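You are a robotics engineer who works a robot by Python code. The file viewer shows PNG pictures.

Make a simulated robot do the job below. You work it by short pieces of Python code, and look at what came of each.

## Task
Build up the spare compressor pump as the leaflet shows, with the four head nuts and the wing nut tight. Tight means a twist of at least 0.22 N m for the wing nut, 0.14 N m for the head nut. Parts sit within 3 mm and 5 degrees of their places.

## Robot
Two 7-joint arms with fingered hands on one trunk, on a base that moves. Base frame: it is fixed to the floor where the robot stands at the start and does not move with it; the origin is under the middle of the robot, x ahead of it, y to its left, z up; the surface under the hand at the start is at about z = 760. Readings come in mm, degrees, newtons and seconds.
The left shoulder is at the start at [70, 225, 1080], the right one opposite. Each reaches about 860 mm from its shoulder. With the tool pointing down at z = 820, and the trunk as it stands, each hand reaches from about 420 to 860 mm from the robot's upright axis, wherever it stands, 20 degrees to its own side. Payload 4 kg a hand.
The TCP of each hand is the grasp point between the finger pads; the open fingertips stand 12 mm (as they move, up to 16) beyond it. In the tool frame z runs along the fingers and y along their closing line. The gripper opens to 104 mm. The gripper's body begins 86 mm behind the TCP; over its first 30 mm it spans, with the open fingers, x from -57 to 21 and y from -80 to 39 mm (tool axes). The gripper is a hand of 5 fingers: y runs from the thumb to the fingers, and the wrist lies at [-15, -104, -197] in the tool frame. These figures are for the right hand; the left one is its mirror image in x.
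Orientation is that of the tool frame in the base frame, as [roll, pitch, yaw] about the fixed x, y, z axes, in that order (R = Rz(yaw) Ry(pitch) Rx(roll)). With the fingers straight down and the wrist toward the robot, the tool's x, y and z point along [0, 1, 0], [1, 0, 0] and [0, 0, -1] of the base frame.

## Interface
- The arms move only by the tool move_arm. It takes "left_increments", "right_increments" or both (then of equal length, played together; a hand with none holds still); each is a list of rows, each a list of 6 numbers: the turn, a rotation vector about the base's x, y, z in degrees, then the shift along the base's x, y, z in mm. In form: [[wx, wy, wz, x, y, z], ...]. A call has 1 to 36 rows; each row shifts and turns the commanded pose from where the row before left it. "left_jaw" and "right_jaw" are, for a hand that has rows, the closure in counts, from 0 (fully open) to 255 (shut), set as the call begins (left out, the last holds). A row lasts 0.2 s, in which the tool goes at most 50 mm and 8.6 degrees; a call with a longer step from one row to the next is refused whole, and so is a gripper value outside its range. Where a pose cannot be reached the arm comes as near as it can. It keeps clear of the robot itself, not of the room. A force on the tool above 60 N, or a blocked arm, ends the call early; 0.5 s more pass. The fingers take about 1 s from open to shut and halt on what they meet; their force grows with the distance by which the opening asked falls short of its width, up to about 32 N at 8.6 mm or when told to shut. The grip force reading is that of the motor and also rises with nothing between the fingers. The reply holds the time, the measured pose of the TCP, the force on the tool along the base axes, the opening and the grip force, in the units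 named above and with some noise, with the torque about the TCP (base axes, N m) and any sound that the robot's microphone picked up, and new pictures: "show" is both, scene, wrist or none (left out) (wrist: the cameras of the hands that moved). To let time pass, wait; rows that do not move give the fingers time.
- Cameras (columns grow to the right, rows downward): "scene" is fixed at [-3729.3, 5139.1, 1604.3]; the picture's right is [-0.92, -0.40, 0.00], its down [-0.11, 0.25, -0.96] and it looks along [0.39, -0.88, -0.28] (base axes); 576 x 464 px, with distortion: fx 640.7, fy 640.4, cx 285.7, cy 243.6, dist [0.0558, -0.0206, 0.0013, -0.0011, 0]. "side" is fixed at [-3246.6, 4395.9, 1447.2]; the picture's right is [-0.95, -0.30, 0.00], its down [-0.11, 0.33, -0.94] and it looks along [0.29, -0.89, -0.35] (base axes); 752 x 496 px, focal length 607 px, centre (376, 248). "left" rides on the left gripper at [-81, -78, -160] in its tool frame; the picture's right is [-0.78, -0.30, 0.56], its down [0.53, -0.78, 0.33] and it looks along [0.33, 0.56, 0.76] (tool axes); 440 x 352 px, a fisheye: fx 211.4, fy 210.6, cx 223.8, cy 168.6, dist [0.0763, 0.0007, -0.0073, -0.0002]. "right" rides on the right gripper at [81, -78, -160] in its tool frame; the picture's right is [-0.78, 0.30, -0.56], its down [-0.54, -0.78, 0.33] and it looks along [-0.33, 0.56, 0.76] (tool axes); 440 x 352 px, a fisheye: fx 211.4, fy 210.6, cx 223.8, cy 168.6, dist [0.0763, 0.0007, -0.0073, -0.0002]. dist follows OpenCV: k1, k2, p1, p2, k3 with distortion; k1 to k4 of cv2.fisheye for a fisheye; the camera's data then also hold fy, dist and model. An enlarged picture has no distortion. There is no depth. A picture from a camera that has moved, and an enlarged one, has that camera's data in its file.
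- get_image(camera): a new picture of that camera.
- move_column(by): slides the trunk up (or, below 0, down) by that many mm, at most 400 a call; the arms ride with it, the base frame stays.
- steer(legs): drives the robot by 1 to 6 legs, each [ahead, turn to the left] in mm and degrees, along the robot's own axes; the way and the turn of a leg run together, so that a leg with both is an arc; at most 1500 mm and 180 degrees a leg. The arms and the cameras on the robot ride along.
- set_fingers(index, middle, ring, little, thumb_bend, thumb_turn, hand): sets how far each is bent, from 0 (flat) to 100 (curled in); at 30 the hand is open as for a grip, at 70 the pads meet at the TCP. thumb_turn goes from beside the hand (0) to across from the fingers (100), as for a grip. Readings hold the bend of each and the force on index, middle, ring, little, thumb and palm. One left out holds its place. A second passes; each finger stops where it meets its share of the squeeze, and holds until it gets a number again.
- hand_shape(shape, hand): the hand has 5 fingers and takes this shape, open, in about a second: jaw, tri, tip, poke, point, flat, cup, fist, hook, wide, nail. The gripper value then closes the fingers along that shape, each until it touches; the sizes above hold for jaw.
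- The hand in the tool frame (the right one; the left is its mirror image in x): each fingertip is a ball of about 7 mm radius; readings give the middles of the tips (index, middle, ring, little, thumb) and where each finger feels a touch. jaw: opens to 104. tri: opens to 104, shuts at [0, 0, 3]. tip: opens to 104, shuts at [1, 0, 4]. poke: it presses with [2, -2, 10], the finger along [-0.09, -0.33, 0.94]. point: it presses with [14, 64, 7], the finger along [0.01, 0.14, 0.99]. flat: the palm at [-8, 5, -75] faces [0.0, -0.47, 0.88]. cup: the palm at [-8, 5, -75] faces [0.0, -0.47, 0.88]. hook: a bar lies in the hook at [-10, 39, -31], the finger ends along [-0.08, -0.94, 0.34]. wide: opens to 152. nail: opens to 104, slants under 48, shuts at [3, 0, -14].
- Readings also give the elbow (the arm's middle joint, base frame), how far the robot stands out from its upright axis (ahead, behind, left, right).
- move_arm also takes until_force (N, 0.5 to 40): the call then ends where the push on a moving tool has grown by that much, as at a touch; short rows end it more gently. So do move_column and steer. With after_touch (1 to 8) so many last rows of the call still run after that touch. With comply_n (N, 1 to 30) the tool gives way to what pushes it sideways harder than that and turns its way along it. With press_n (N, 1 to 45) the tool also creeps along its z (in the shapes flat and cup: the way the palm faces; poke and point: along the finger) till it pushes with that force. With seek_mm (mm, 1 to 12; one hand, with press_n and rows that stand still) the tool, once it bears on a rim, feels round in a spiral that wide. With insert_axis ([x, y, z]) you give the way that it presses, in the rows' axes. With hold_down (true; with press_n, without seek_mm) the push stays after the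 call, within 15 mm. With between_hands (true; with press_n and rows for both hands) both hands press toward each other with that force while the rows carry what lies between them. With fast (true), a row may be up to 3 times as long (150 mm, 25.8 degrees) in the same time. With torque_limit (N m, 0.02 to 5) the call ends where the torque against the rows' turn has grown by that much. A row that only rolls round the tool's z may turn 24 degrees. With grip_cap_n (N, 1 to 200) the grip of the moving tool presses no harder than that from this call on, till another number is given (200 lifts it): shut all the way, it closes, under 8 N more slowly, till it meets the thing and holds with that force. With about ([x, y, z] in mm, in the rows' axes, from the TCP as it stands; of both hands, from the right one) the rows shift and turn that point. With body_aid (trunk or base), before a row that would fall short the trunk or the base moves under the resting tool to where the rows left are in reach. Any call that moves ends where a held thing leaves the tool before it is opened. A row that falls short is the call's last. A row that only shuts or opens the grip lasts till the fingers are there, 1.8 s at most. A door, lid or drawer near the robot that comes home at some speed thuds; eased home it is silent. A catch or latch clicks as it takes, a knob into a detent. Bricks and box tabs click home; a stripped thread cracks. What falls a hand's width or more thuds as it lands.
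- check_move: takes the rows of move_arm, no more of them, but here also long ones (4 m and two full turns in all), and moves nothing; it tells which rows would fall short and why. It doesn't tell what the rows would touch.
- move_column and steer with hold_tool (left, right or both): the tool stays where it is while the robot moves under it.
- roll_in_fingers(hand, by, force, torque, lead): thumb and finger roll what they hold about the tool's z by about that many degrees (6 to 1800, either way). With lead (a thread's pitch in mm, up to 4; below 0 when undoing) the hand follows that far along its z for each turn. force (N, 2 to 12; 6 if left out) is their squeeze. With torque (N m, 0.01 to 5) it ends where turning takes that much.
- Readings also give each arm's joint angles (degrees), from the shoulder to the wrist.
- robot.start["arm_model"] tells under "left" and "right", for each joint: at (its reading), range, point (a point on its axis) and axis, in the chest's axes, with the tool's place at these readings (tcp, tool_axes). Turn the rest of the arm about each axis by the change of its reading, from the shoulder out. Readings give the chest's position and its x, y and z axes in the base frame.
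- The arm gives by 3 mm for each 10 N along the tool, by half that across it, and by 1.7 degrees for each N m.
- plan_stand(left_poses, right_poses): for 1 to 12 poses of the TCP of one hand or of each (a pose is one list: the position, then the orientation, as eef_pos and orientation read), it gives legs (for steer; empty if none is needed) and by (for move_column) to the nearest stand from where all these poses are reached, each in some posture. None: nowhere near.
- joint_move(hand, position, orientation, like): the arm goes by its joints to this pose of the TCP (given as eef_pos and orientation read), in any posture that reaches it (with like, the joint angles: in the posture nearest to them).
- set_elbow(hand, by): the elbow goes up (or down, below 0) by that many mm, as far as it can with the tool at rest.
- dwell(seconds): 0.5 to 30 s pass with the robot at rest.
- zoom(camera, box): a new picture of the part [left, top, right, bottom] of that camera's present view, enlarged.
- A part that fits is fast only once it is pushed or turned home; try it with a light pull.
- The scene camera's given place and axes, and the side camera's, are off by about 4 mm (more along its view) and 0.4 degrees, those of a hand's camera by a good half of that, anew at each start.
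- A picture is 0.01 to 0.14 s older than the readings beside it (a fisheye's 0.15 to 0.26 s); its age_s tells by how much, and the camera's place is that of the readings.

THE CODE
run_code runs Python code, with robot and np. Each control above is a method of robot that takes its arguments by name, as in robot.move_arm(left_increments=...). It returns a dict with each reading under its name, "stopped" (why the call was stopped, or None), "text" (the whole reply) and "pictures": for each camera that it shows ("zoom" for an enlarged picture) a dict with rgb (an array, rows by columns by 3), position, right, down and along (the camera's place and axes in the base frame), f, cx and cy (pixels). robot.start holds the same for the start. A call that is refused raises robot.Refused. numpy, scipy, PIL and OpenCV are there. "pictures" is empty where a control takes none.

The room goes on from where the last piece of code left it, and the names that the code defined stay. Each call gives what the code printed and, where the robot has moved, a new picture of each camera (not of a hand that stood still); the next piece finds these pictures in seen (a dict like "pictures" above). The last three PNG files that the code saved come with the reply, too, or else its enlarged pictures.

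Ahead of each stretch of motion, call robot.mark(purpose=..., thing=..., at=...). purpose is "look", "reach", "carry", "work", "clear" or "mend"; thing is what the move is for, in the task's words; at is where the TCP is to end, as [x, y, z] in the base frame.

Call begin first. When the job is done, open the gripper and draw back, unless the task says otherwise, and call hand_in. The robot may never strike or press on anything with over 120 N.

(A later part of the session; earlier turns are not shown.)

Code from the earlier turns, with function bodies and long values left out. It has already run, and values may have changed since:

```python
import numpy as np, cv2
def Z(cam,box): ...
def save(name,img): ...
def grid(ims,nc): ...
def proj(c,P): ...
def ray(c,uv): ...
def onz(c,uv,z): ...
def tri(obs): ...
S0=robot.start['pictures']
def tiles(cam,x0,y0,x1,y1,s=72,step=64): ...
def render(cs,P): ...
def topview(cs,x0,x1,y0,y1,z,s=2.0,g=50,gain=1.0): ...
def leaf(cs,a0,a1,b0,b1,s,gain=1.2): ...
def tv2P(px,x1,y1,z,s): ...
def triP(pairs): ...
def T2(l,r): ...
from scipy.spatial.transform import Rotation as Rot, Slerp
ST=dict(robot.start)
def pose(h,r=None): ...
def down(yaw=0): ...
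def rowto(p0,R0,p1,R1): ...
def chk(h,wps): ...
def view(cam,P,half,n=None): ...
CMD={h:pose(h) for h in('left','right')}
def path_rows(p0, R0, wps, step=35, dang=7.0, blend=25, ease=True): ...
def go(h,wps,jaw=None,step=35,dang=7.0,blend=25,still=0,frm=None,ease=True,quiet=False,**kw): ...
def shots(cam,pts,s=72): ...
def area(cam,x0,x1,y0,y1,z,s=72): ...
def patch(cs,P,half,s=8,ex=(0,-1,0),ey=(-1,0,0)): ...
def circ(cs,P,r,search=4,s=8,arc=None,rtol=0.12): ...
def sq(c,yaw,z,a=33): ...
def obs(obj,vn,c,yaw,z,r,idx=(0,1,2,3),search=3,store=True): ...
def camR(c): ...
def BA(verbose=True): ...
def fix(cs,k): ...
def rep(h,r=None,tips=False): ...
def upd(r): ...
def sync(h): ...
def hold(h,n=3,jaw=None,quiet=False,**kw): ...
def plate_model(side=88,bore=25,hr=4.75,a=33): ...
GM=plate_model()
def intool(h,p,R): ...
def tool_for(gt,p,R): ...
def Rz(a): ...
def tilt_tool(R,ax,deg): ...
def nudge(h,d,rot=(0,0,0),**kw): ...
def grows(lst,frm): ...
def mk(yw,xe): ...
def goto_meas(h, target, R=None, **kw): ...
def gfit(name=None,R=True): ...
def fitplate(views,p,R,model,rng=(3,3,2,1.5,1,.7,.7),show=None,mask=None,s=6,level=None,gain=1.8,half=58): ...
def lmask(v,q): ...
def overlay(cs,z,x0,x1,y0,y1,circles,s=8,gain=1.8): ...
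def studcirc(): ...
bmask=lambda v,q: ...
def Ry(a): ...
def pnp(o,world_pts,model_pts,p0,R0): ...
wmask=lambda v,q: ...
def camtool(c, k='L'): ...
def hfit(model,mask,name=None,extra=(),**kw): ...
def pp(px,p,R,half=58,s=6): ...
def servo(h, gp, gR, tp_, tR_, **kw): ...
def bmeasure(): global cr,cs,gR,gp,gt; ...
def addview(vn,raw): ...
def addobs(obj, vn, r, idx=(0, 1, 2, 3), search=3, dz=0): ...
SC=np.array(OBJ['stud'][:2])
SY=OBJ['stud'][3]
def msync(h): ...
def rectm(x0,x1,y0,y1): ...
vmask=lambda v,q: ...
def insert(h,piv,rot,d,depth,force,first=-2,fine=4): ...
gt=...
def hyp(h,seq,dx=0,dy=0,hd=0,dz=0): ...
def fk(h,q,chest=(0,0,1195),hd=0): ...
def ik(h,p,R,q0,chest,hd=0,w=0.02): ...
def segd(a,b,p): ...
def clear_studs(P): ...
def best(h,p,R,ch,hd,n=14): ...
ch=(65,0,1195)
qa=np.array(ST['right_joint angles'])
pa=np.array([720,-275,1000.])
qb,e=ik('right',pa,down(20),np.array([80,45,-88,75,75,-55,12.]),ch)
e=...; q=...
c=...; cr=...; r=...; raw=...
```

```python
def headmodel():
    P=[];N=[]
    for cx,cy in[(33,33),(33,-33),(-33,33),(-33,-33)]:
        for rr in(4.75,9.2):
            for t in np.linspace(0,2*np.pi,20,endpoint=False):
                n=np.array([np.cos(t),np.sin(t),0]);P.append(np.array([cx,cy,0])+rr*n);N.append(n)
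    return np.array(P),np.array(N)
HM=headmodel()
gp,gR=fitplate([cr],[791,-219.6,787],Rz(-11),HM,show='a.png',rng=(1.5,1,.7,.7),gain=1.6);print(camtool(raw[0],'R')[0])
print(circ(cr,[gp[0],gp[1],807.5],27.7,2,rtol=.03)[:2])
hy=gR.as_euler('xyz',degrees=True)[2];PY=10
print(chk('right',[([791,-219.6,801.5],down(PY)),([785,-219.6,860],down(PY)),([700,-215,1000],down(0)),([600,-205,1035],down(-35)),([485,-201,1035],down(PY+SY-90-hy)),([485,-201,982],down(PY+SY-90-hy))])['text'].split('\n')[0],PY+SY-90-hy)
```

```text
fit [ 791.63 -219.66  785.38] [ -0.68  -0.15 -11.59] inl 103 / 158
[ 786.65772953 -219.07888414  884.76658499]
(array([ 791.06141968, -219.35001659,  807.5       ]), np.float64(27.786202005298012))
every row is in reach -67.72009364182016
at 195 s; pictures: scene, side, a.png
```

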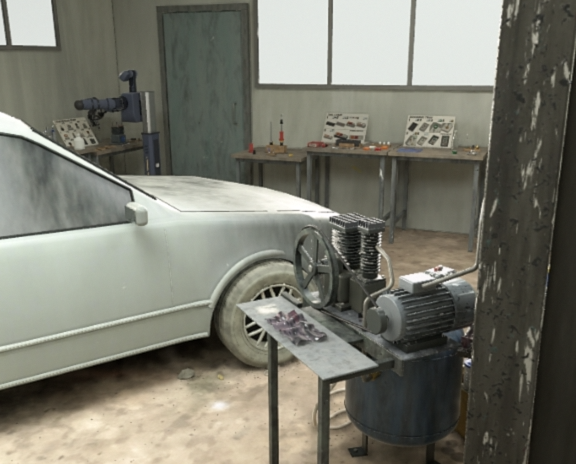

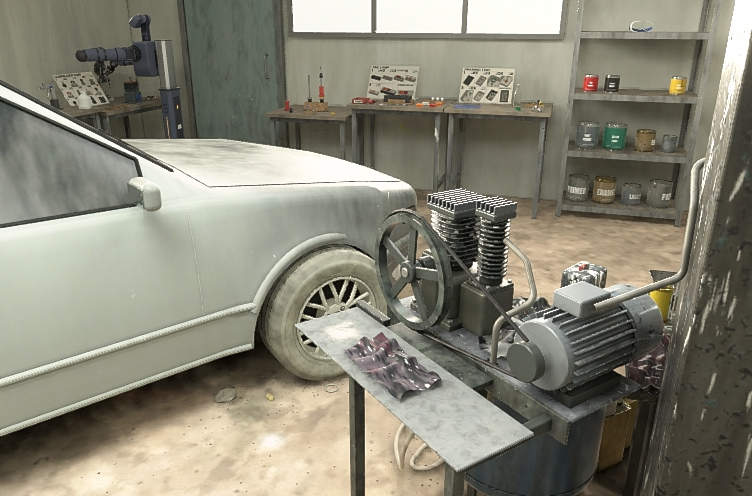

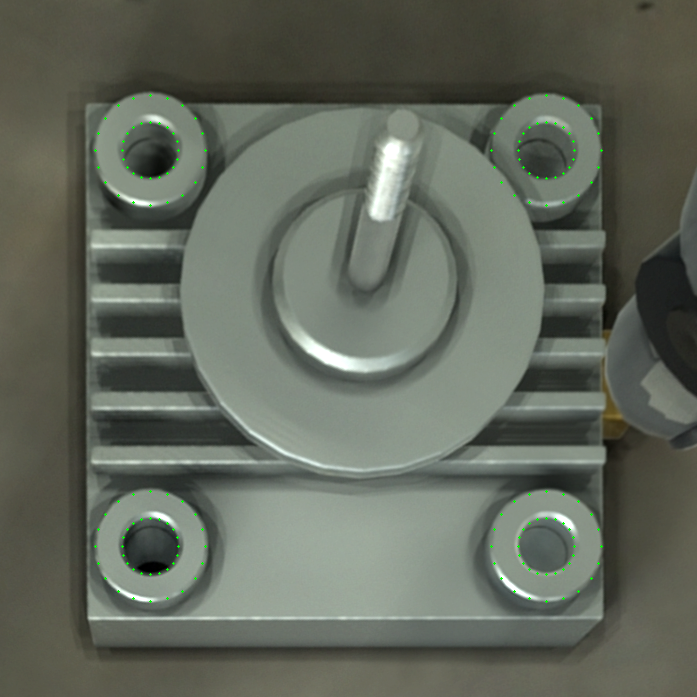

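```python
r=go('right',[([791.3,-219.5,850],down(PY+2)),([791.5,-219.5,801.5],down(PY))],step=18,blend=10,still=2,quiet=True);rep('right',r)
r=hold('right',4,jaw=255,grip_cap_n=20)
robot.mark(purpose='carry',thing='cylinder head',at=[485.6,-201,985])
r=nudge('right',[0,0,14],step=5,ease=False,still=3,quiet=True);rep('right',r,tips=True)
def rfit(model,mask,name=None,extra=(),**kw):
    hp,hR=pose('right');P=hp+hR.apply(gt[0])
    raw=area('right',P[0]-50,P[0]+50,P[1]-50,P[1]+50,[P[2]]+list(extra));cs=fix(raw,'R');hp,hR=camtool(raw[0],'R');P=hp+hR.apply(gt[0])
    gp,gR=fitplate([cs],P,hR*gt[1],model,show=name,mask=mask,**kw)
    g=(hR.inv().apply(gp-hp),hR.inv()*gR);print('  in tool',g[0].round(2),(down(0)*g[1]).as_euler('xyz',degrees=True).round(2),'cam-tool',hp.round(1));return g,gp,gR,cs
gt=(np.array([0,0,15.5]),down(PY).inv()*Rz(hy))
g1,gp,gR,cr=rfit(HM,lambda v,q:not(q[0]>0 and q[1]<0),'a.png',gain=1.6)
cl=fix(area('left',735,845,-285,-165,[790,812,854]),'L')
im,t=patch(cl,[788,-218,830],90,4,[-.6,-.8,0],[0,0,-1]);save('b.png',(im*1.8).clip(0,255))
```

```text
t 196.9 right pos [791.9, -220.8, 802.6] ori [-179.7, -0.2, 100.1] F [0.6, -0.5, 0.3] T [-0.03, 0.0, -0.04] w 77.4 gf 0.0 ff [0.0, 0.1, 0.0, 0.1, 0.1, 0.1] stopped None
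   right_mean force : [-0.02, -0.06, -0.35]
   right joints allow a turn about the tool's z of : [70.0, -10.0]
t 200.2 right pos [792.0, -222.6, 802.2] ori [-179.7, -0.1, 100.1] F [0.6, -0.8, -0.8] T [-0.04, 0.0, 0.0] w 34.9 gf 19.9 ff [15.5, 15.7, 0.0, 0.0, 20.6, 0.0] stopped None
  tips [[9.0, 26.1, 3.7], [-8.1, 16.9, 0.9], [-25.4, -5.1, -64.6], [-37.8, -5.9, -69.5], [-1.1, -25.4, 2.1]] bend [56.0, 65.0, 100.0, 100.0, 57.0, 100.0] q [70.4, 28.5, -88.9, 52.9, 66.1, -38.3, 24.4] elb [416.1, -365.6, 1090.3]
   right_mean force : [0.29, -0.06, -0.01]
   right_touch : [[9.4, 28.4, -5.7], [-9.8, 18.6, 0.5], None, None, [-0.4, -25.7, -7.7]]
   right joints allow a turn about the tool's z of : [70.0, -10.0]
t 202.3 right pos [790.8, -220.4, 815.9] ori [-179.6, -0.2, 100.1] F [-0.6, 0.7, -5.5] T [0.01, -0.04, 0.03] w 34.2 gf 19.9 ff [15.6, 20.7, 0.0, 0.0, 20.9, 0.0] stopped None
  tips [[9.0, 26.1, 3.7], [-8.1, 16.9, 0.9], [-24.4, -4.7, -65.1], [-37.1, -6.2, -70.8], [-0.1, -25.8, 3.2]] bend [56.0, 64.0, 100.0, 100.0, 56.0, 100.0] q [71.5, 29.4, -88.4, 54.9, 65.8, -40.1, 25.1] elb [416.3, -368.6, 1100.3]
   right_mean force : [0.14, -0.05, -4.99]
   right_touch : [[9.6, 27.3, -5.9], [-9.4, 19.3, 1.2], None, None, [0.0, -26.6, -8.7]]
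   right joints allow a turn about the tool's z of : [80.0, -40.0]
fit [ 788.58 -217.24  807.37] [-12.12   1.79 -16.19] inl 40 / 69
  in tool [ 5.37 -3.43  6.97] [-12.06   1.22 -26.25] cam-tool [ 793.  -221.9  814.3]
at 202 s; pictures: scene, right, side, a.png, b.png
```

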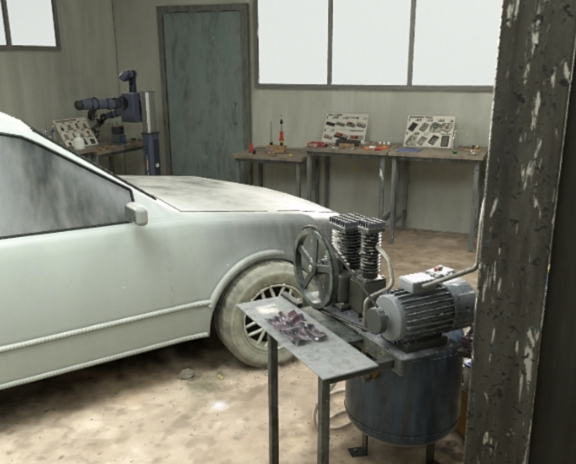

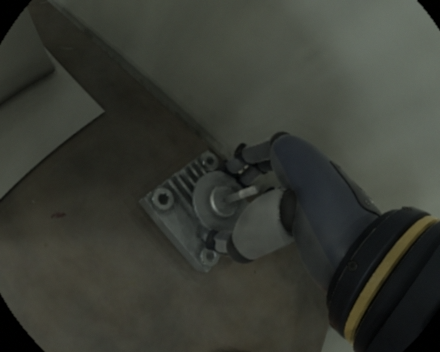

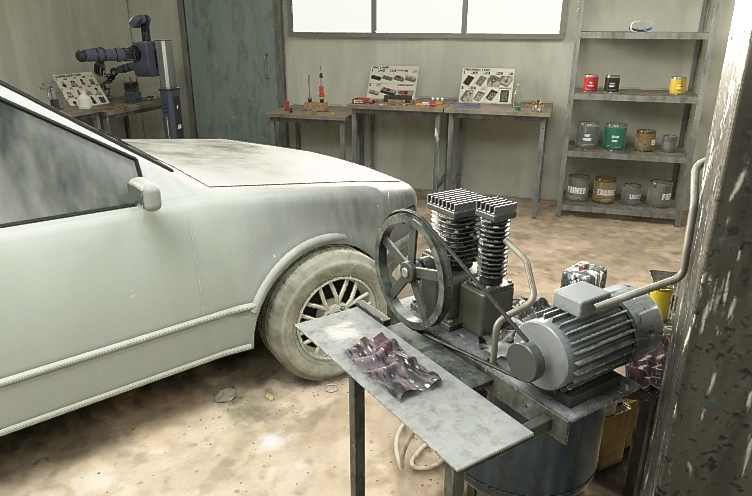

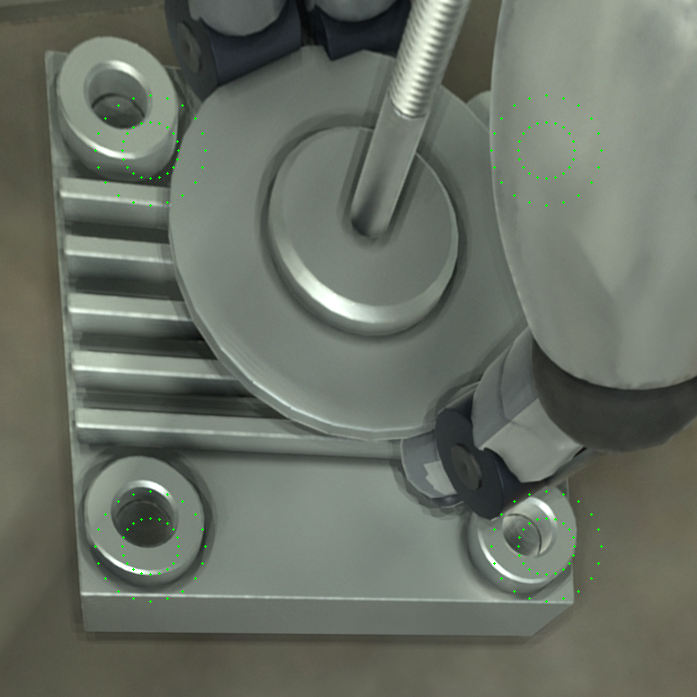

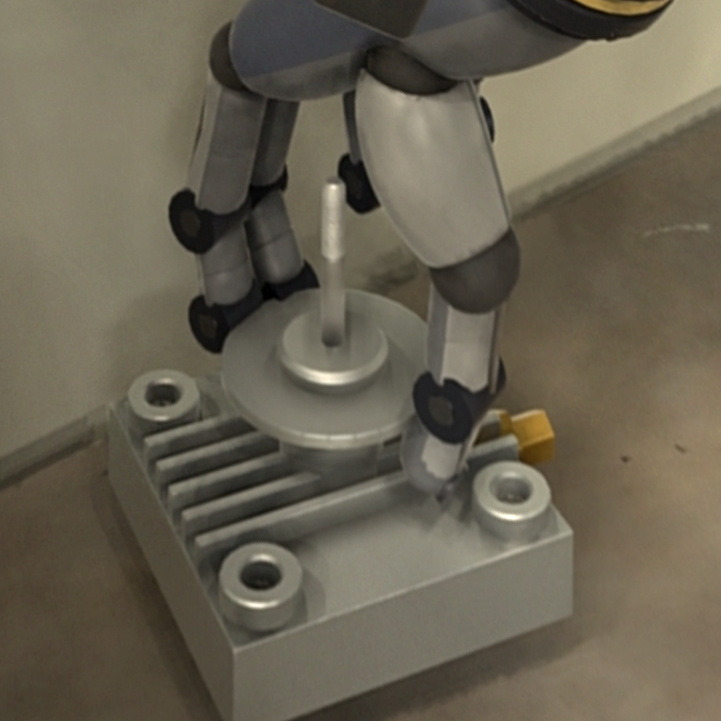

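```python
px=[(117,97),(145,518),(523,535),(47,52),(82,597),(572,601),(86,630)]
gp1,gR1=pnp(cr[0]['position'],[pp(q,gp,gR) for q in px],[(33,33,0),(-33,33,0),(-33,-33,0),(42,42,-6),(-42,42,-6),(-42,-42,-6),(-42,42,-28)],np.array([791,-219,802.]),Rz(hy))
print(gp1,gR1.as_euler('xyz',degrees=True))
hp,hR=camtool(area('right',780,790,-220,-210,800)[0],'R');gt=(hR.inv().apply(gp1-hp),hR.inv()*gR1)
hmask=lambda v,q:not(q[0]>0 and q[1]<0)
gt,gp,gR,cr=rfit(HM,hmask,'a.png',gain=1.6,rng=(1,.7,.7))
gl,gRl=fitplate([cl],gp,gR,HM,show='b.png',mask=hmask,rng=(4,3,2,1,.7),gain=1.6)
```

```text
pnp res 0.88
[ 791.36647291 -214.77865849  809.6691215 ] [  1.70645974   0.77857974 -12.46295319]
fit [ 793.52 -216.1   806.07] [  0.31   0.65 -12.69] inl 79 / 113
  in tool [5.63 1.64 8.22] [  0.33   0.07 -22.75] cam-tool [ 793.  -221.9  814.3]
fit [ 795.3  -214.33  807.47] [  0.46   0.44 -12.5 ] inl 73 / 119
at 202 s; pictures: a.png, b.png
```

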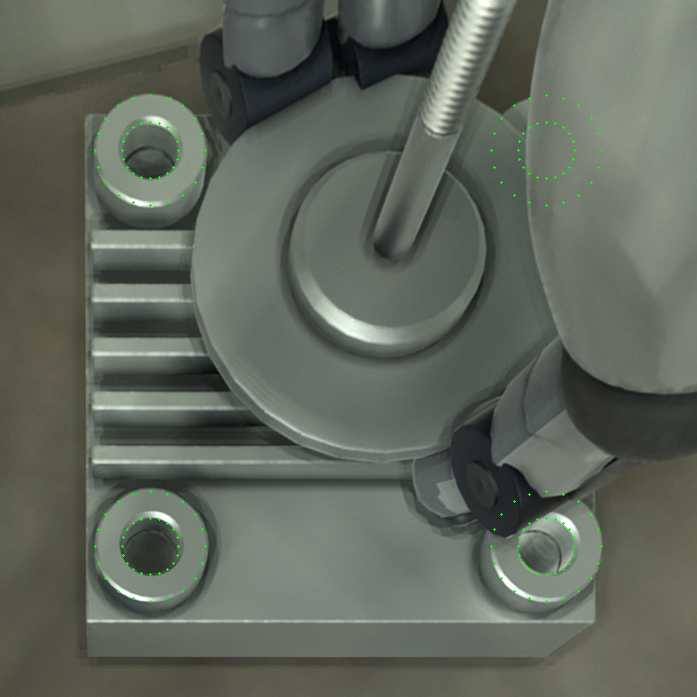

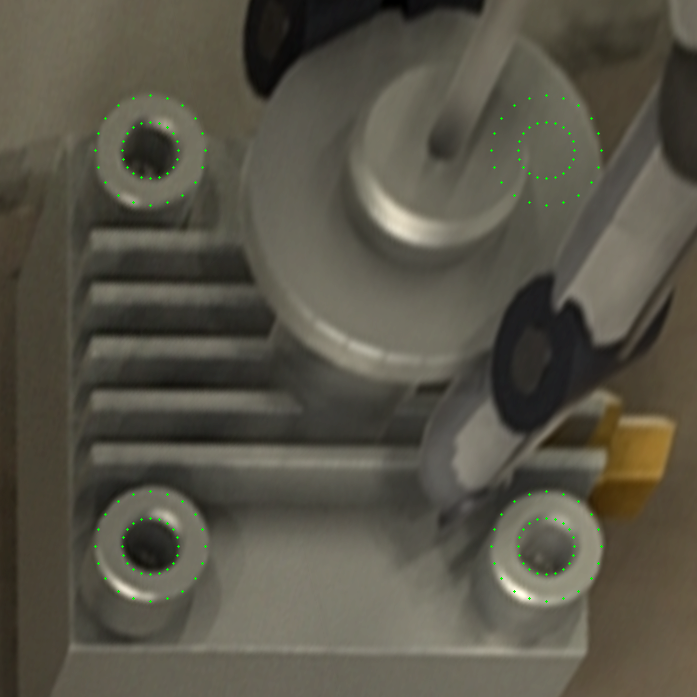

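```python
msync('right')
HY=SY-90   # outlet is on the model's -y side; it must face -x
tp,tR=tool_for(gt,[*SC,977.7+29.5+9],Rz(HY));print(tp,tR.as_euler('xyz',degrees=True))
p,R=CMD['right']
mid=([640,-215,1035],down(-25))
wps=[(p+[-8,0,60],R),([720,-218,1000],down(0)),mid]
c=robot.check_move(right_increments=path_rows(p,R,wps+[(tp+[0,0,8],tR),(tp,tR)],step=30))['text'].split('\n')[0];print(c)
cl=fix(area('left',440,530,-250,-155,[978,940]),'L')
for P in sq(SC,SY,977.7): print('L stud',(circ(cl,P,3,4)[0]-P).round(2))
if 'every row' in c:
    r=go('right',wps+[(tp+[0,0,8],tR),(tp,tR)],step=30,still=3,quiet=True);rep('right',r,tips=True)
    gt,gp,gR,cr=rfit(HM,hmask,'a.png',gain=1.6,rng=(2,1.5,1,.7,.7),extra=[940,978])
    cl=fix(area('left',430,540,-255,-145,[940,978,1016]),'L')
    gl,gRl=fitplate([cl],gp,gR,HM,mask=None,rng=(3,3,2,1,.7),gain=1.6)
    save('b.png',grid([overlay(cl,978,400,560,-290,-130,studcirc(),s=4.5,gain=1.5),overlay(cr,978,400,560,-290,-130,studcirc(),s=4.5,gain=1.5)],2))
    save('c.png',Z('side',[105,50,160,95])['rgb'])
```

```text
msync [ 790.8 -220.4  815.9] [ 793.  -221.9  814.3]
[ 479.86809237 -201.67371248 1024.45848076] [-179.93945185    0.33635659   23.44220419]
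every row is in reach
L stud [ 1.99 -0.9   0.  ]
L stud [-0.4   4.28  0.  ]
L stud [ 1.71 -0.9   0.  ]
L stud [ 1.85 -0.87  0.  ]
t 206.8 right pos [481.5, -200.5, 1026.0] ori [-179.9, 0.6, 23.3] F [-1.1, 0.0, -4.8] T [-0.01, 0.04, -0.03] w 34.2 gf 20.2 ff [18.0, 23.8, 0.1, 0.1, 22.0, 0.0] stopped None
  tips [[8.2, 25.4, 2.6], [-8.1, 16.9, 0.9], [-24.4, -4.7, -65.1], [-37.1, -6.2, -70.8], [-0.7, -25.9, 1.3]] bend [56.0, 64.0, 100.0, 100.0, 55.0, 100.0] q [111.6, 37.5, -107.4, 128.2, 85.1, -110.1, 152.3] elb [391.1, -412.0, 1293.4]
   right_mean force : [0.07, 0.38, -4.89]
   right_touch : [[7.9, 27.1, -7.1], [-5.8, 18.9, 2.2], None, None, [0.4, -25.5, -8.4]]
   right joints allow a turn about the tool's z of : [20.0, -310.0]
fit [ 487.69 -200.8  1017.8 ] [  2.79   2.19 -89.9 ] inl 84 / 113
  in tool [6.85 1.31 7.16] [  3.29   2.37 -23.17] cam-tool [ 480.9 -202.3 1025. ]
fit [ 489.87 -199.5  1017.89] [  2.6    1.4  -89.66] inl 60 / 115
at 207 s; pictures: scene, right, side, a.png, b.png, c.png
```

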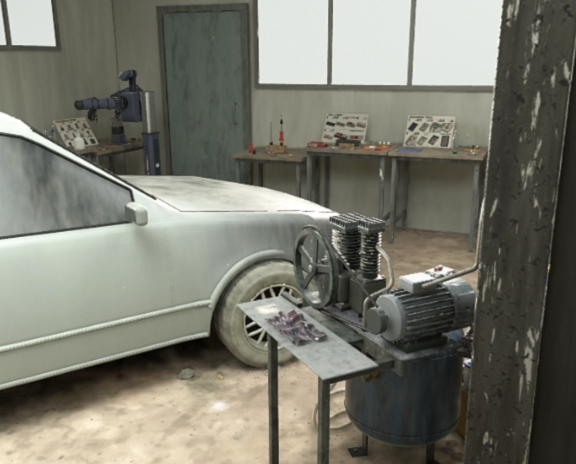

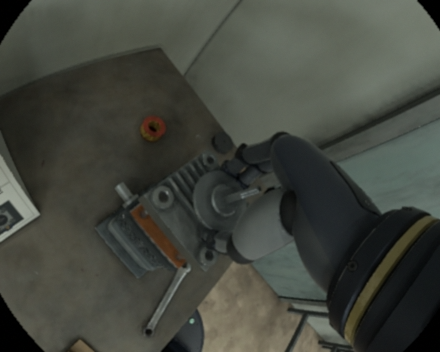

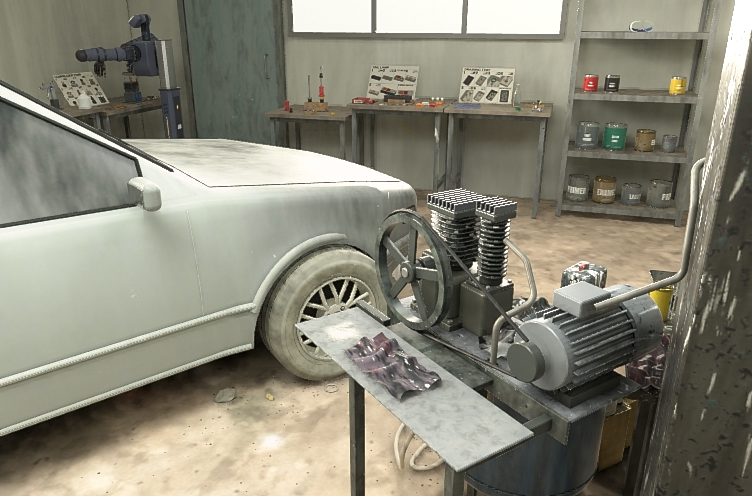

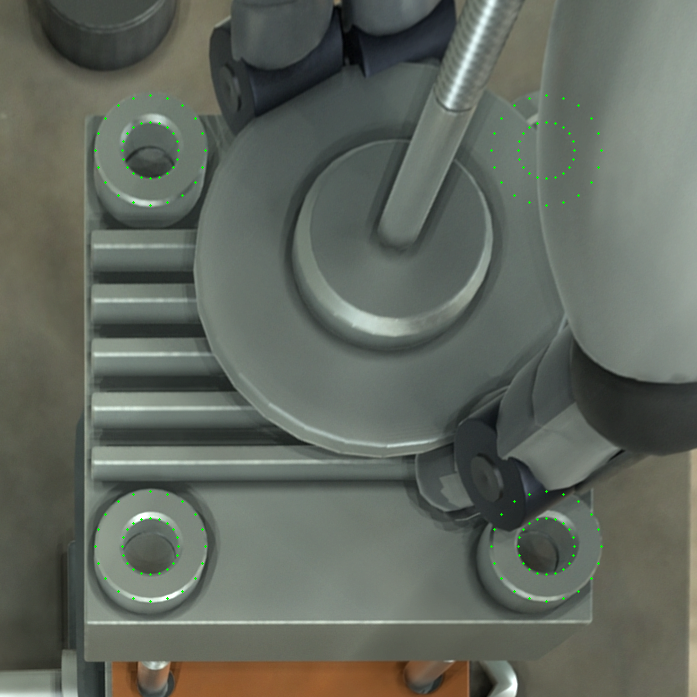

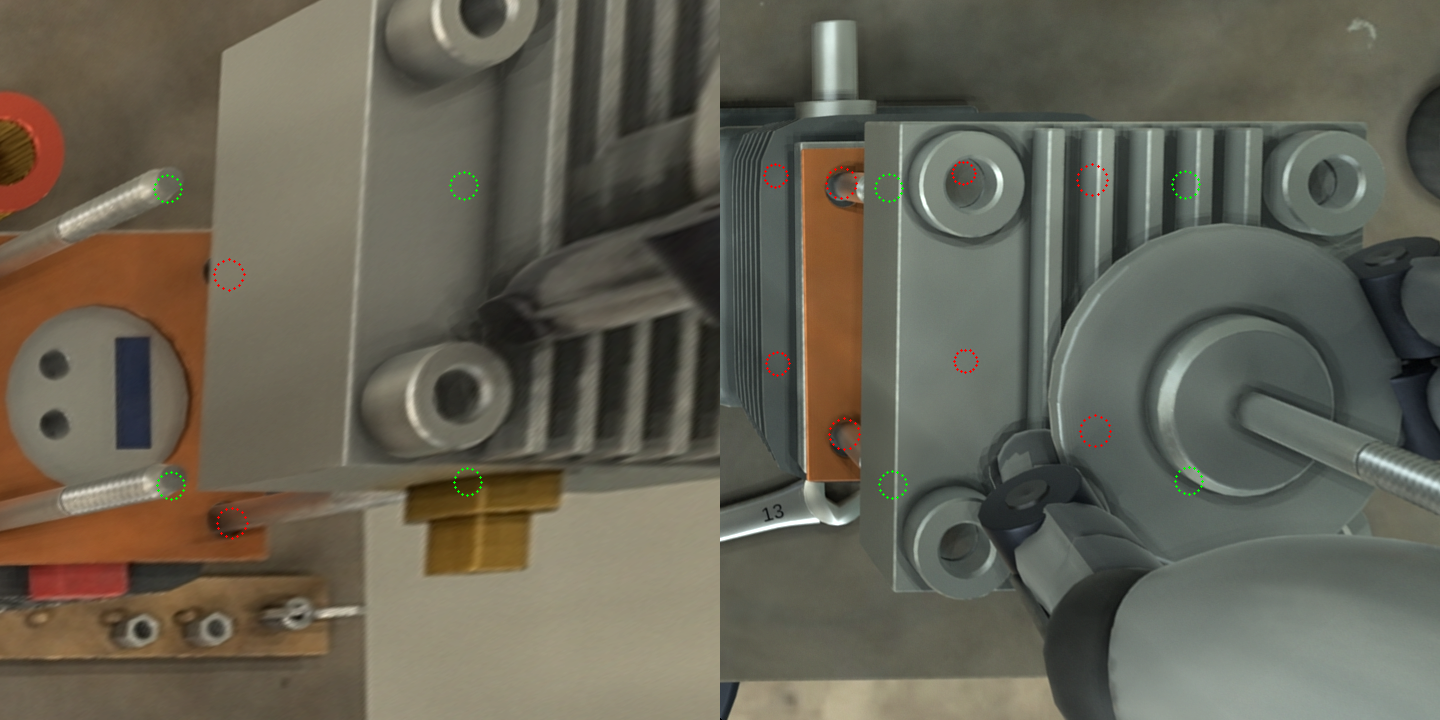

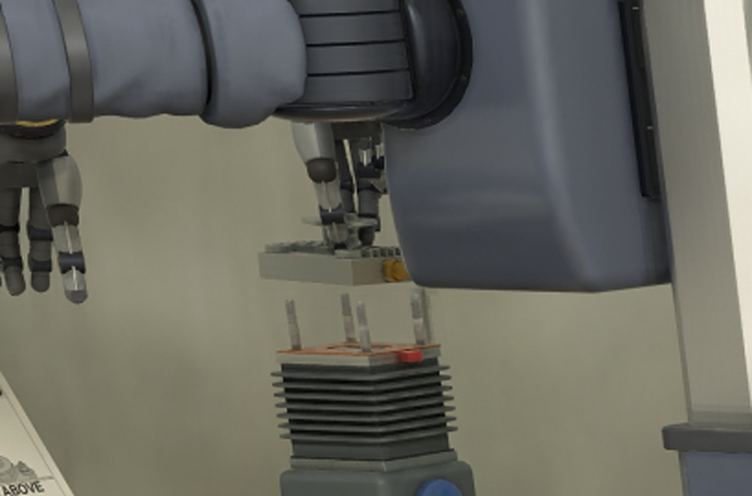

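```python
D=Rot.from_rotvec([-1.9,2.7,.45],degrees=True);hp=pose('right')[0];foot=np.array([489.1,-199.8,988.3])
d=foot+D.apply(hp-foot)-hp+[-4.3,-1.5,-6]
r=nudge('right',d,rot=(-1.9,2.7,.45),step=3,dang=1.2,still=3,quiet=True);rep('right',r,tips=True)
def hmeasure():
    global gt,gp,gR,cr,cl
    gt,gp,gR,cr=rfit(HM,hmask,None,gain=1.6,rng=(2,1.5,1,.7,.7),extra=[940,978])
    cl=fix(area('left',430,540,-255,-145,[940,978,1016]),'L')
    gl,gRl=fitplate([cl],gp+[1.5,1.2,0],gR,HM,mask=lambda v,q:not(q[0]>0 and q[1]<0),rng=(2,2,1,.7),gain=1.6,show='a.png')
    print('foot R',(gp+gR.apply([0,0,-29.5])).round(2),'L',(gl+gRl.apply([0,0,-29.5])).round(2))
    for P in np.array(sq(SC,SY,977.7))[[0,2]]: print('L stud',(circ(cl,P,3,3)[0]-P).round(2))
    a,b=fitplate([cr],[*SC,939.8],Rz(SY),GM,mask=lambda v,q:q[1]>31,rng=(2,1.5,1,.7),level=(5,10),show='b.png',gain=1.4)
hmeasure()
```

```text
t 208.5 right pos [477.1, -200.8, 1021.2] ori [179.2, 3.6, 23.9] F [0.5, -0.3, -4.7] T [0.01, 0.05, 0.0] w 34.2 gf 20.0 ff [17.8, 23.9, 0.1, 0.1, 22.0, 0.1] stopped None
  tips [[8.2, 25.4, 2.6], [-8.1, 16.9, 0.9], [-24.4, -4.7, -65.1], [-37.1, -6.2, -70.8], [-0.7, -25.9, 1.3]] bend [56.0, 64.0, 100.0, 100.0, 55.0, 100.0] q [119.0, 33.2, -116.6, 127.1, 89.6, -103.6, 151.6] elb [387.1, -392.5, 1328.0]
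   right_mean force : [-0.02, -0.08, -5.41]
   right_touch : [[7.8, 28.6, -7.2], [-6.5, 18.7, 2.5], None, None, [0.0, -25.1, -7.7]]
   right joints allow a turn about the tool's z of : [50.0, -310.0]
fit [ 483.32 -199.28 1013.02] [ 2.900e-01 -6.000e-02 -8.942e+01] inl 76 / 117
  in tool [6.86 1.35 7.07] [  3.27   2.04 -23.13] cam-tool [ 476.9 -200.5 1020.5]
fit [ 486.4  -199.66 1012.14] [  0.53  -1.2  -88.56] inl 42 / 86
foot R [ 483.47 -199.3   983.52] L [ 486.68 -200.27  982.65]
L stud [1.48 3.51 0.  ]
L stud [-0.58  4.05  0.  ]
fit [ 485.26 -200.58  939.81] [0.   0.   0.51] inl 36 / 46
at 209 s; pictures: scene, right, side, a.png, b.png
```

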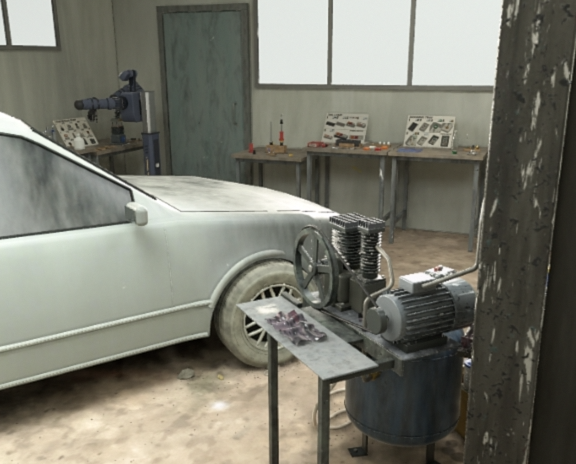

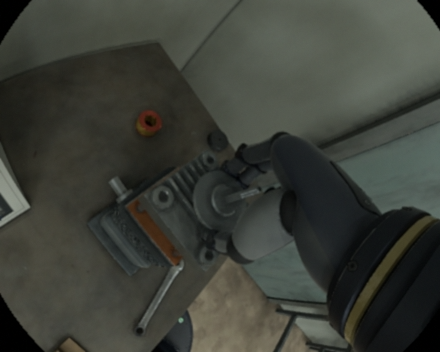

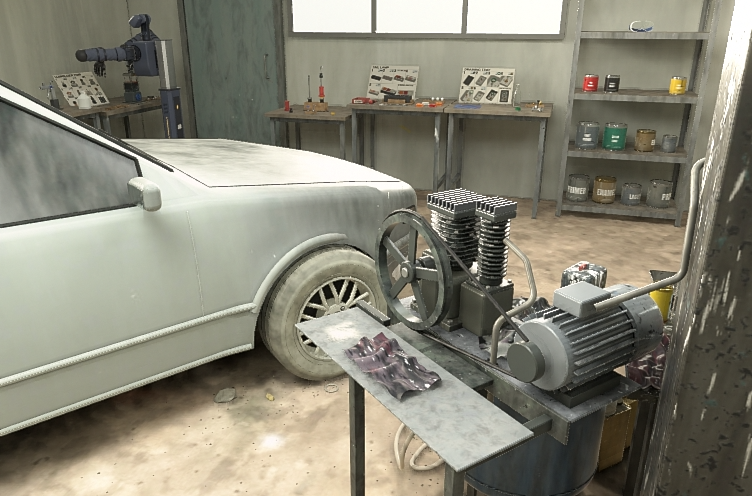

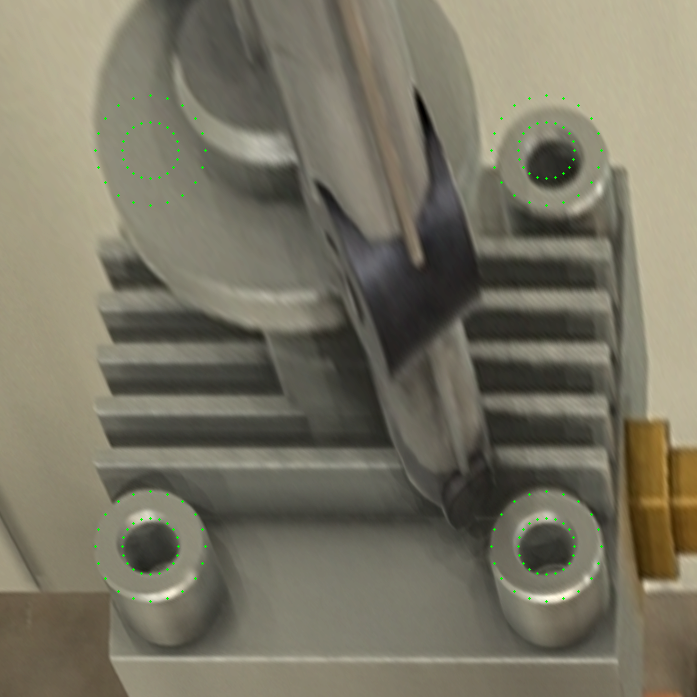

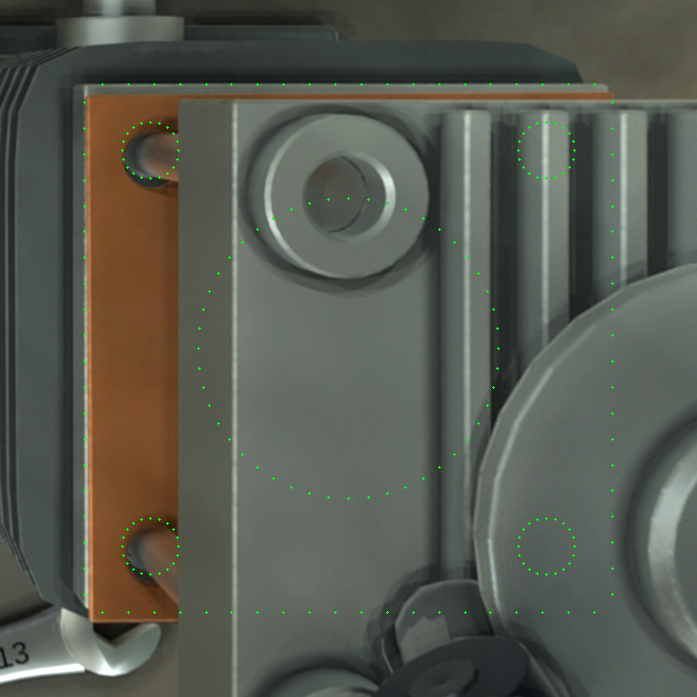

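```python
r=insert('right',gp,(0,0,.1),(.4,-1.4),49,6,first=-2,fine=4)
save('c.png',Z('side',[110,55,160,95])['rgb'])
cl=fix(area('left',430,540,-255,-145,[940,978,1016]),'L')
im,t=patch(cl,[486,-201,975],80,4.5,[-1,-.25,0],[0,0,-1]);save('b.png',(im*1.6).clip(0,255))
```

```text
every row is in reach
t 212.0 right pos [478.7, -202.8, 973.9] ori [179.3, 3.8, 23.9] F [0.1, 0.0, -4.4] T [-0.01, 0.06, -0.01] w 34.7 gf 19.6 ff [18.5, 24.2, 0.0, 0.0, 22.6, 0.0] stopped stopped in row 13 (right hand): the force on the tool changed by as much as was asked; the commanded pose now lies on the row's line, as far along as the tool got
  tips [[8.2, 25.4, 2.6], [-8.1, 16.9, 0.9], [-24.4, -4.7, -65.1], [-37.1, -6.2, -70.8], [-0.7, -25.9, 1.3]] bend [56.0, 64.0, 100.0, 100.0, 55.0, 100.0] q [112.9, 32.1, -120.0, 126.8, 83.1, -100.8, 154.9] elb [406.3, -388.3, 1300.9]
   right_touch : [[7.7, 27.9, -6.6], [-5.6, 18.9, 3.2], None, None, [-0.8, -24.4, -8.3]]
   right joints allow a turn about the tool's z of : [40.0, -310.0]
   stopped in row 13 (right hand) : the force on the tool changed by as much as was asked; the commanded pose now lies on the row's line, as far along as the tool got
at 212 s; pictures: scene, right, side, c.png, b.png
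```

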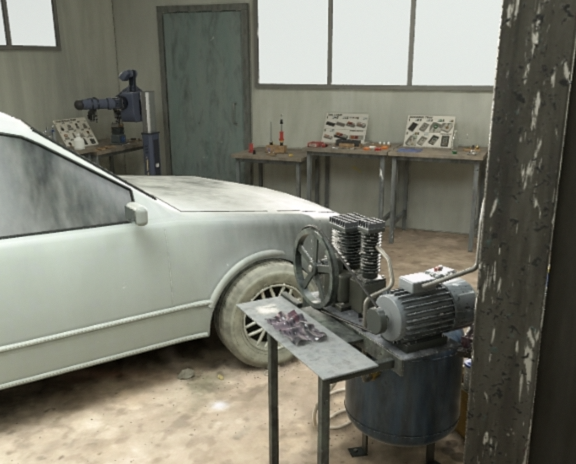

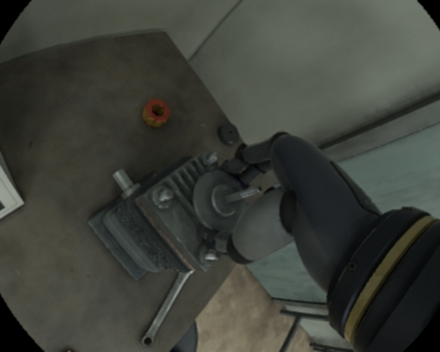

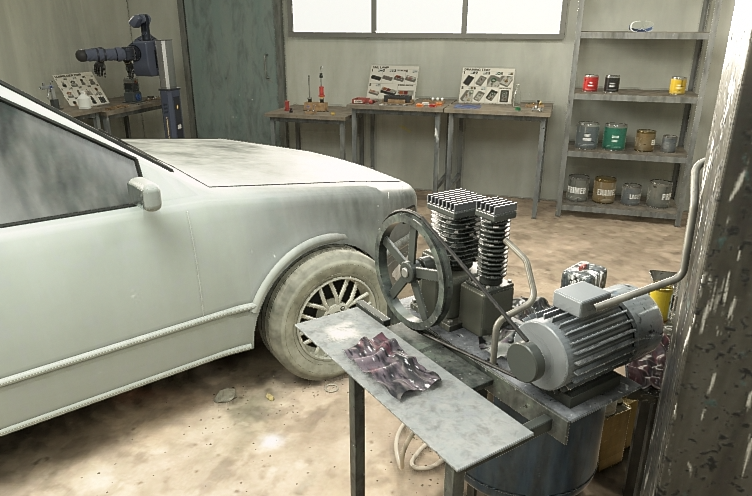

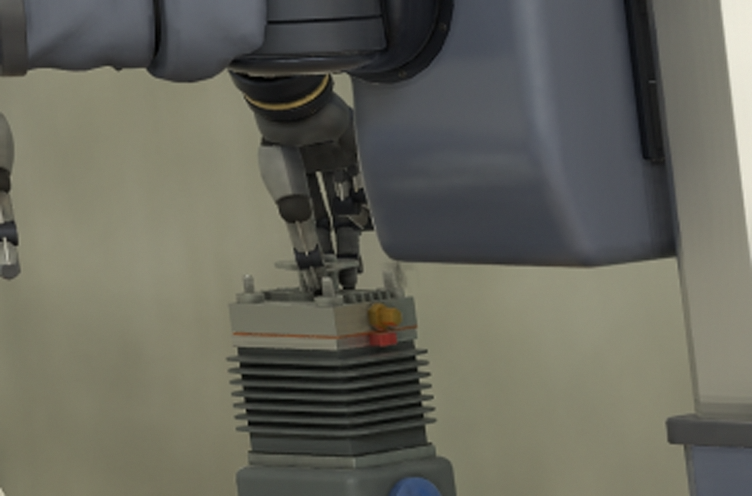

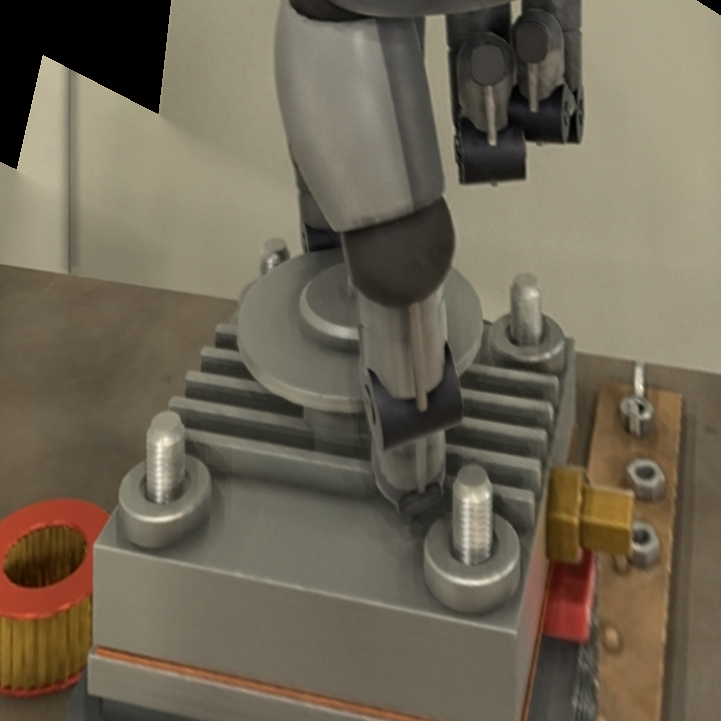

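```python
robot.mark(purpose='clear',thing='cylinder head',at=[490,-215,1060])
r=nudge('right',[3.2,0,-1],jaw=103,still=2,quiet=True);rep('right',r,tips=True)
if r['right_grip_width']>55:
    p,R=CMD['right']
    wps=[(p+[0,0,78],down(-62)),([540,-330,1062],down(0))]
    c=robot.check_move(right_increments=path_rows(p,R,wps,step=30,blend=12))['text'].split('\n')[0];print(c)
    if 'every row' in c:
        r=go('right',wps,step=30,blend=12,quiet=True);rep('right',r,tips=True)
        robot.mark(purpose='reach',thing='first head nut',at=[443,-423,765])
        r=upd(robot.steer(legs=[[-67,0]]));print(r['stopped'],r['robot x, y, heading'],r['chest position'])
        r=upd(robot.hand_shape(shape='nail',hand='right'));rep('right',r,tips=True);sync('left');sync('right')
        rawR=area('right',435,535,-250,-150,[965,978,1033]);cr=fix(rawR,'R');rawL=area('left',435,535,-250,-150,[965,978,1033]);cl=fix(rawL,'L')
        save('a.png',grid([overlay(cl,978,420,560,-280,-140,studcirc()[:4],s=5,gain=1.5),overlay(cr,978,420,560,-270,-130,studcirc()[:4],s=5,gain=1.5)],2))
```

```text
t 213.1 right pos [482.0, -202.3, 972.6] ori [179.2, 3.6, 23.8] F [2.0, -1.0, 2.1] T [0.02, 0.0, -0.1] w 60.3 gf 0.0 ff [0.5, 0.0, 0.0, 0.0, 3.1, 0.0] stopped None
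  tips [[8.6, 37.2, 4.2], [-7.5, 42.6, 3.0], [-25.2, -7.2, -60.2], [-37.0, -7.5, -66.3], [1.4, -36.6, 3.1]] bend [46.0, 43.0, 98.0, 100.0, 50.0, 100.0] q [112.8, 32.1, -120.1, 126.3, 82.7, -100.7, 154.5] elb [403.0, -388.1, 1298.8]
   right_mean force : [-0.92, -0.88, 1.36]
   right_touch : [[12.9, 38.5, 8.2], None, None, None, [-3.5, -41.5, 8.3]]
   right joints allow a turn about the tool's z of : [40.0, -310.0]
every row is in reach
t 216.3 right pos [539.7, -327.5, 1061.1] ori [179.5, -0.2, 90.0] F [-0.6, -0.2, 0.7] T [0.04, 0.01, 0.0] w 62.8 gf 0.1 ff [0.0, 0.1, 0.0, 0.0, 0.1, 0.0] stopped None
  tips [[8.6, 38.3, 4.9], [-8.1, 38.2, 4.0], [-25.3, -6.9, -55.9], [-36.6, -7.4, -61.9], [-0.1, -39.1, 2.9]] bend [46.0, 46.0, 95.0, 96.0, 45.0, 100.0] q [125.8, 80.2, -116.6, 125.8, 72.4, -67.5, 49.3] elb [198.6, -545.8, 1233.9]
   right joints allow a turn about the tool's z of : [140.0, -210.0]
None [-2.6, 2.1, 0.0] [-1.0, -0.0, 1198.1]
t 218.8 right pos [472.7, -328.5, 1061.7] ori [179.5, -0.2, 89.8] F [-0.1, -0.2, -0.1] T [-0.01, -0.04, 0.03] w 98.4 gf 0.1 ff [0.0, 0.0, 0.0, 0.0, 0.0, 0.0] stopped None
  tips [[1.1, 58.1, 3.1], [-9.0, -2.5, -46.8], [-25.3, -6.9, -55.9], [-36.6, -7.4, -61.9], [-0.1, -58.5, 2.7]] bend [31.0, 92.0, 95.0, 96.0, 30.0, 97.0] q [125.8, 80.1, -116.5, 125.9, 72.3, -67.6, 49.5] elb [133.8, -550.5, 1234.8]
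at 219 s; pictures: scene, right, left, side, a.png
```

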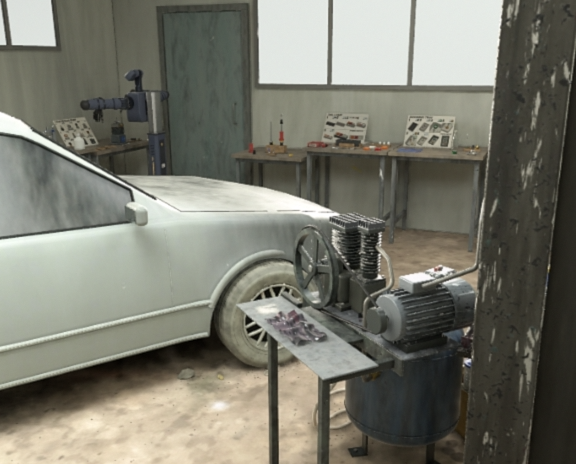

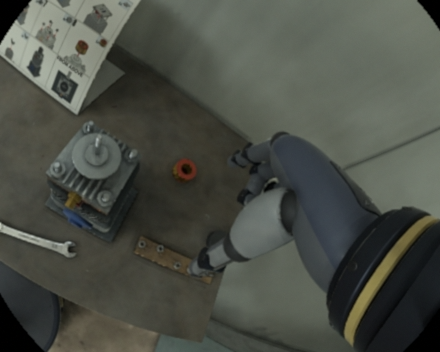

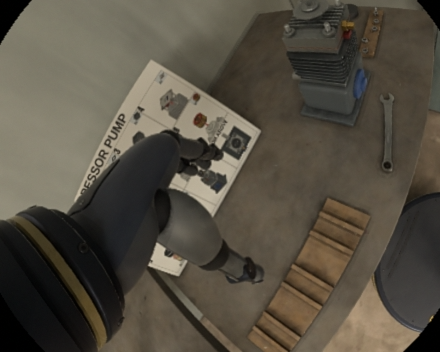

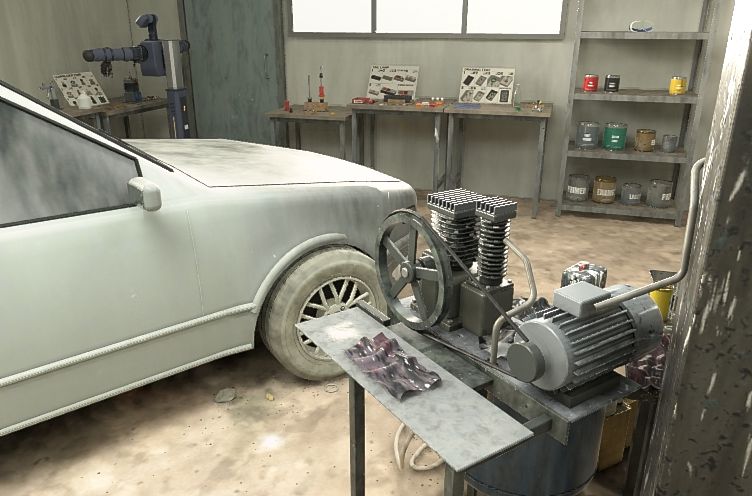

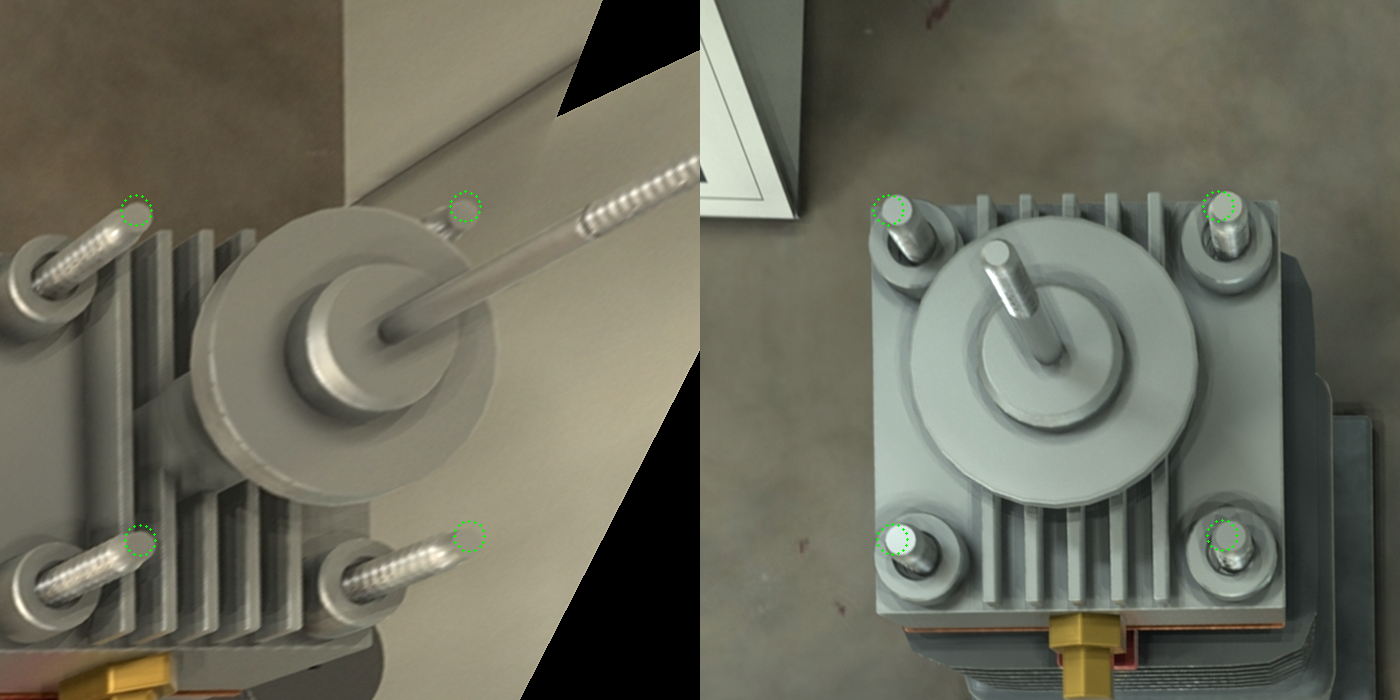

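```python
import inspect
print(CMD)
r=robot.get_image(camera='right')
print(r['text'])
save('a.png', r['pictures']['right']['rgb'])
```

```text
{'left': (array([ 437.3,  108.3, 1009.7]), Rotation.from_matrix(array([[ 5.73575563e-01,  8.19152044e-01, -1.00107922e-03],
                            [ 8.19150797e-01, -5.73576436e-01, -1.42968930e-03],
                            [-1.74532837e-03,  1.22514845e-16, -9.99998477e-01]]))), 'right': (array([ 472.7, -328.5, 1061.7]), Rotation.from_matrix(array([[ 0.00349063,  0.99995572,  0.00873867],
                            [ 0.99998782, -0.00352098,  0.00346004],
                            [ 0.00349065,  0.00872648, -0.99995583]])))}
taken
at 219 s; pictures: a.png
```

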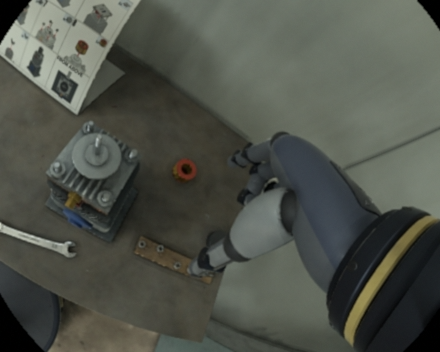

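```python
cs=fix(area('right',420,480,-520,-315,772),'R')
print(len(cs))
im=topview(cs,420,480,-520,-315,774,s=6,g=10,gain=1.6)
save('a.png',im)
```

```text
3
at 219 s; pictures: a.png
```

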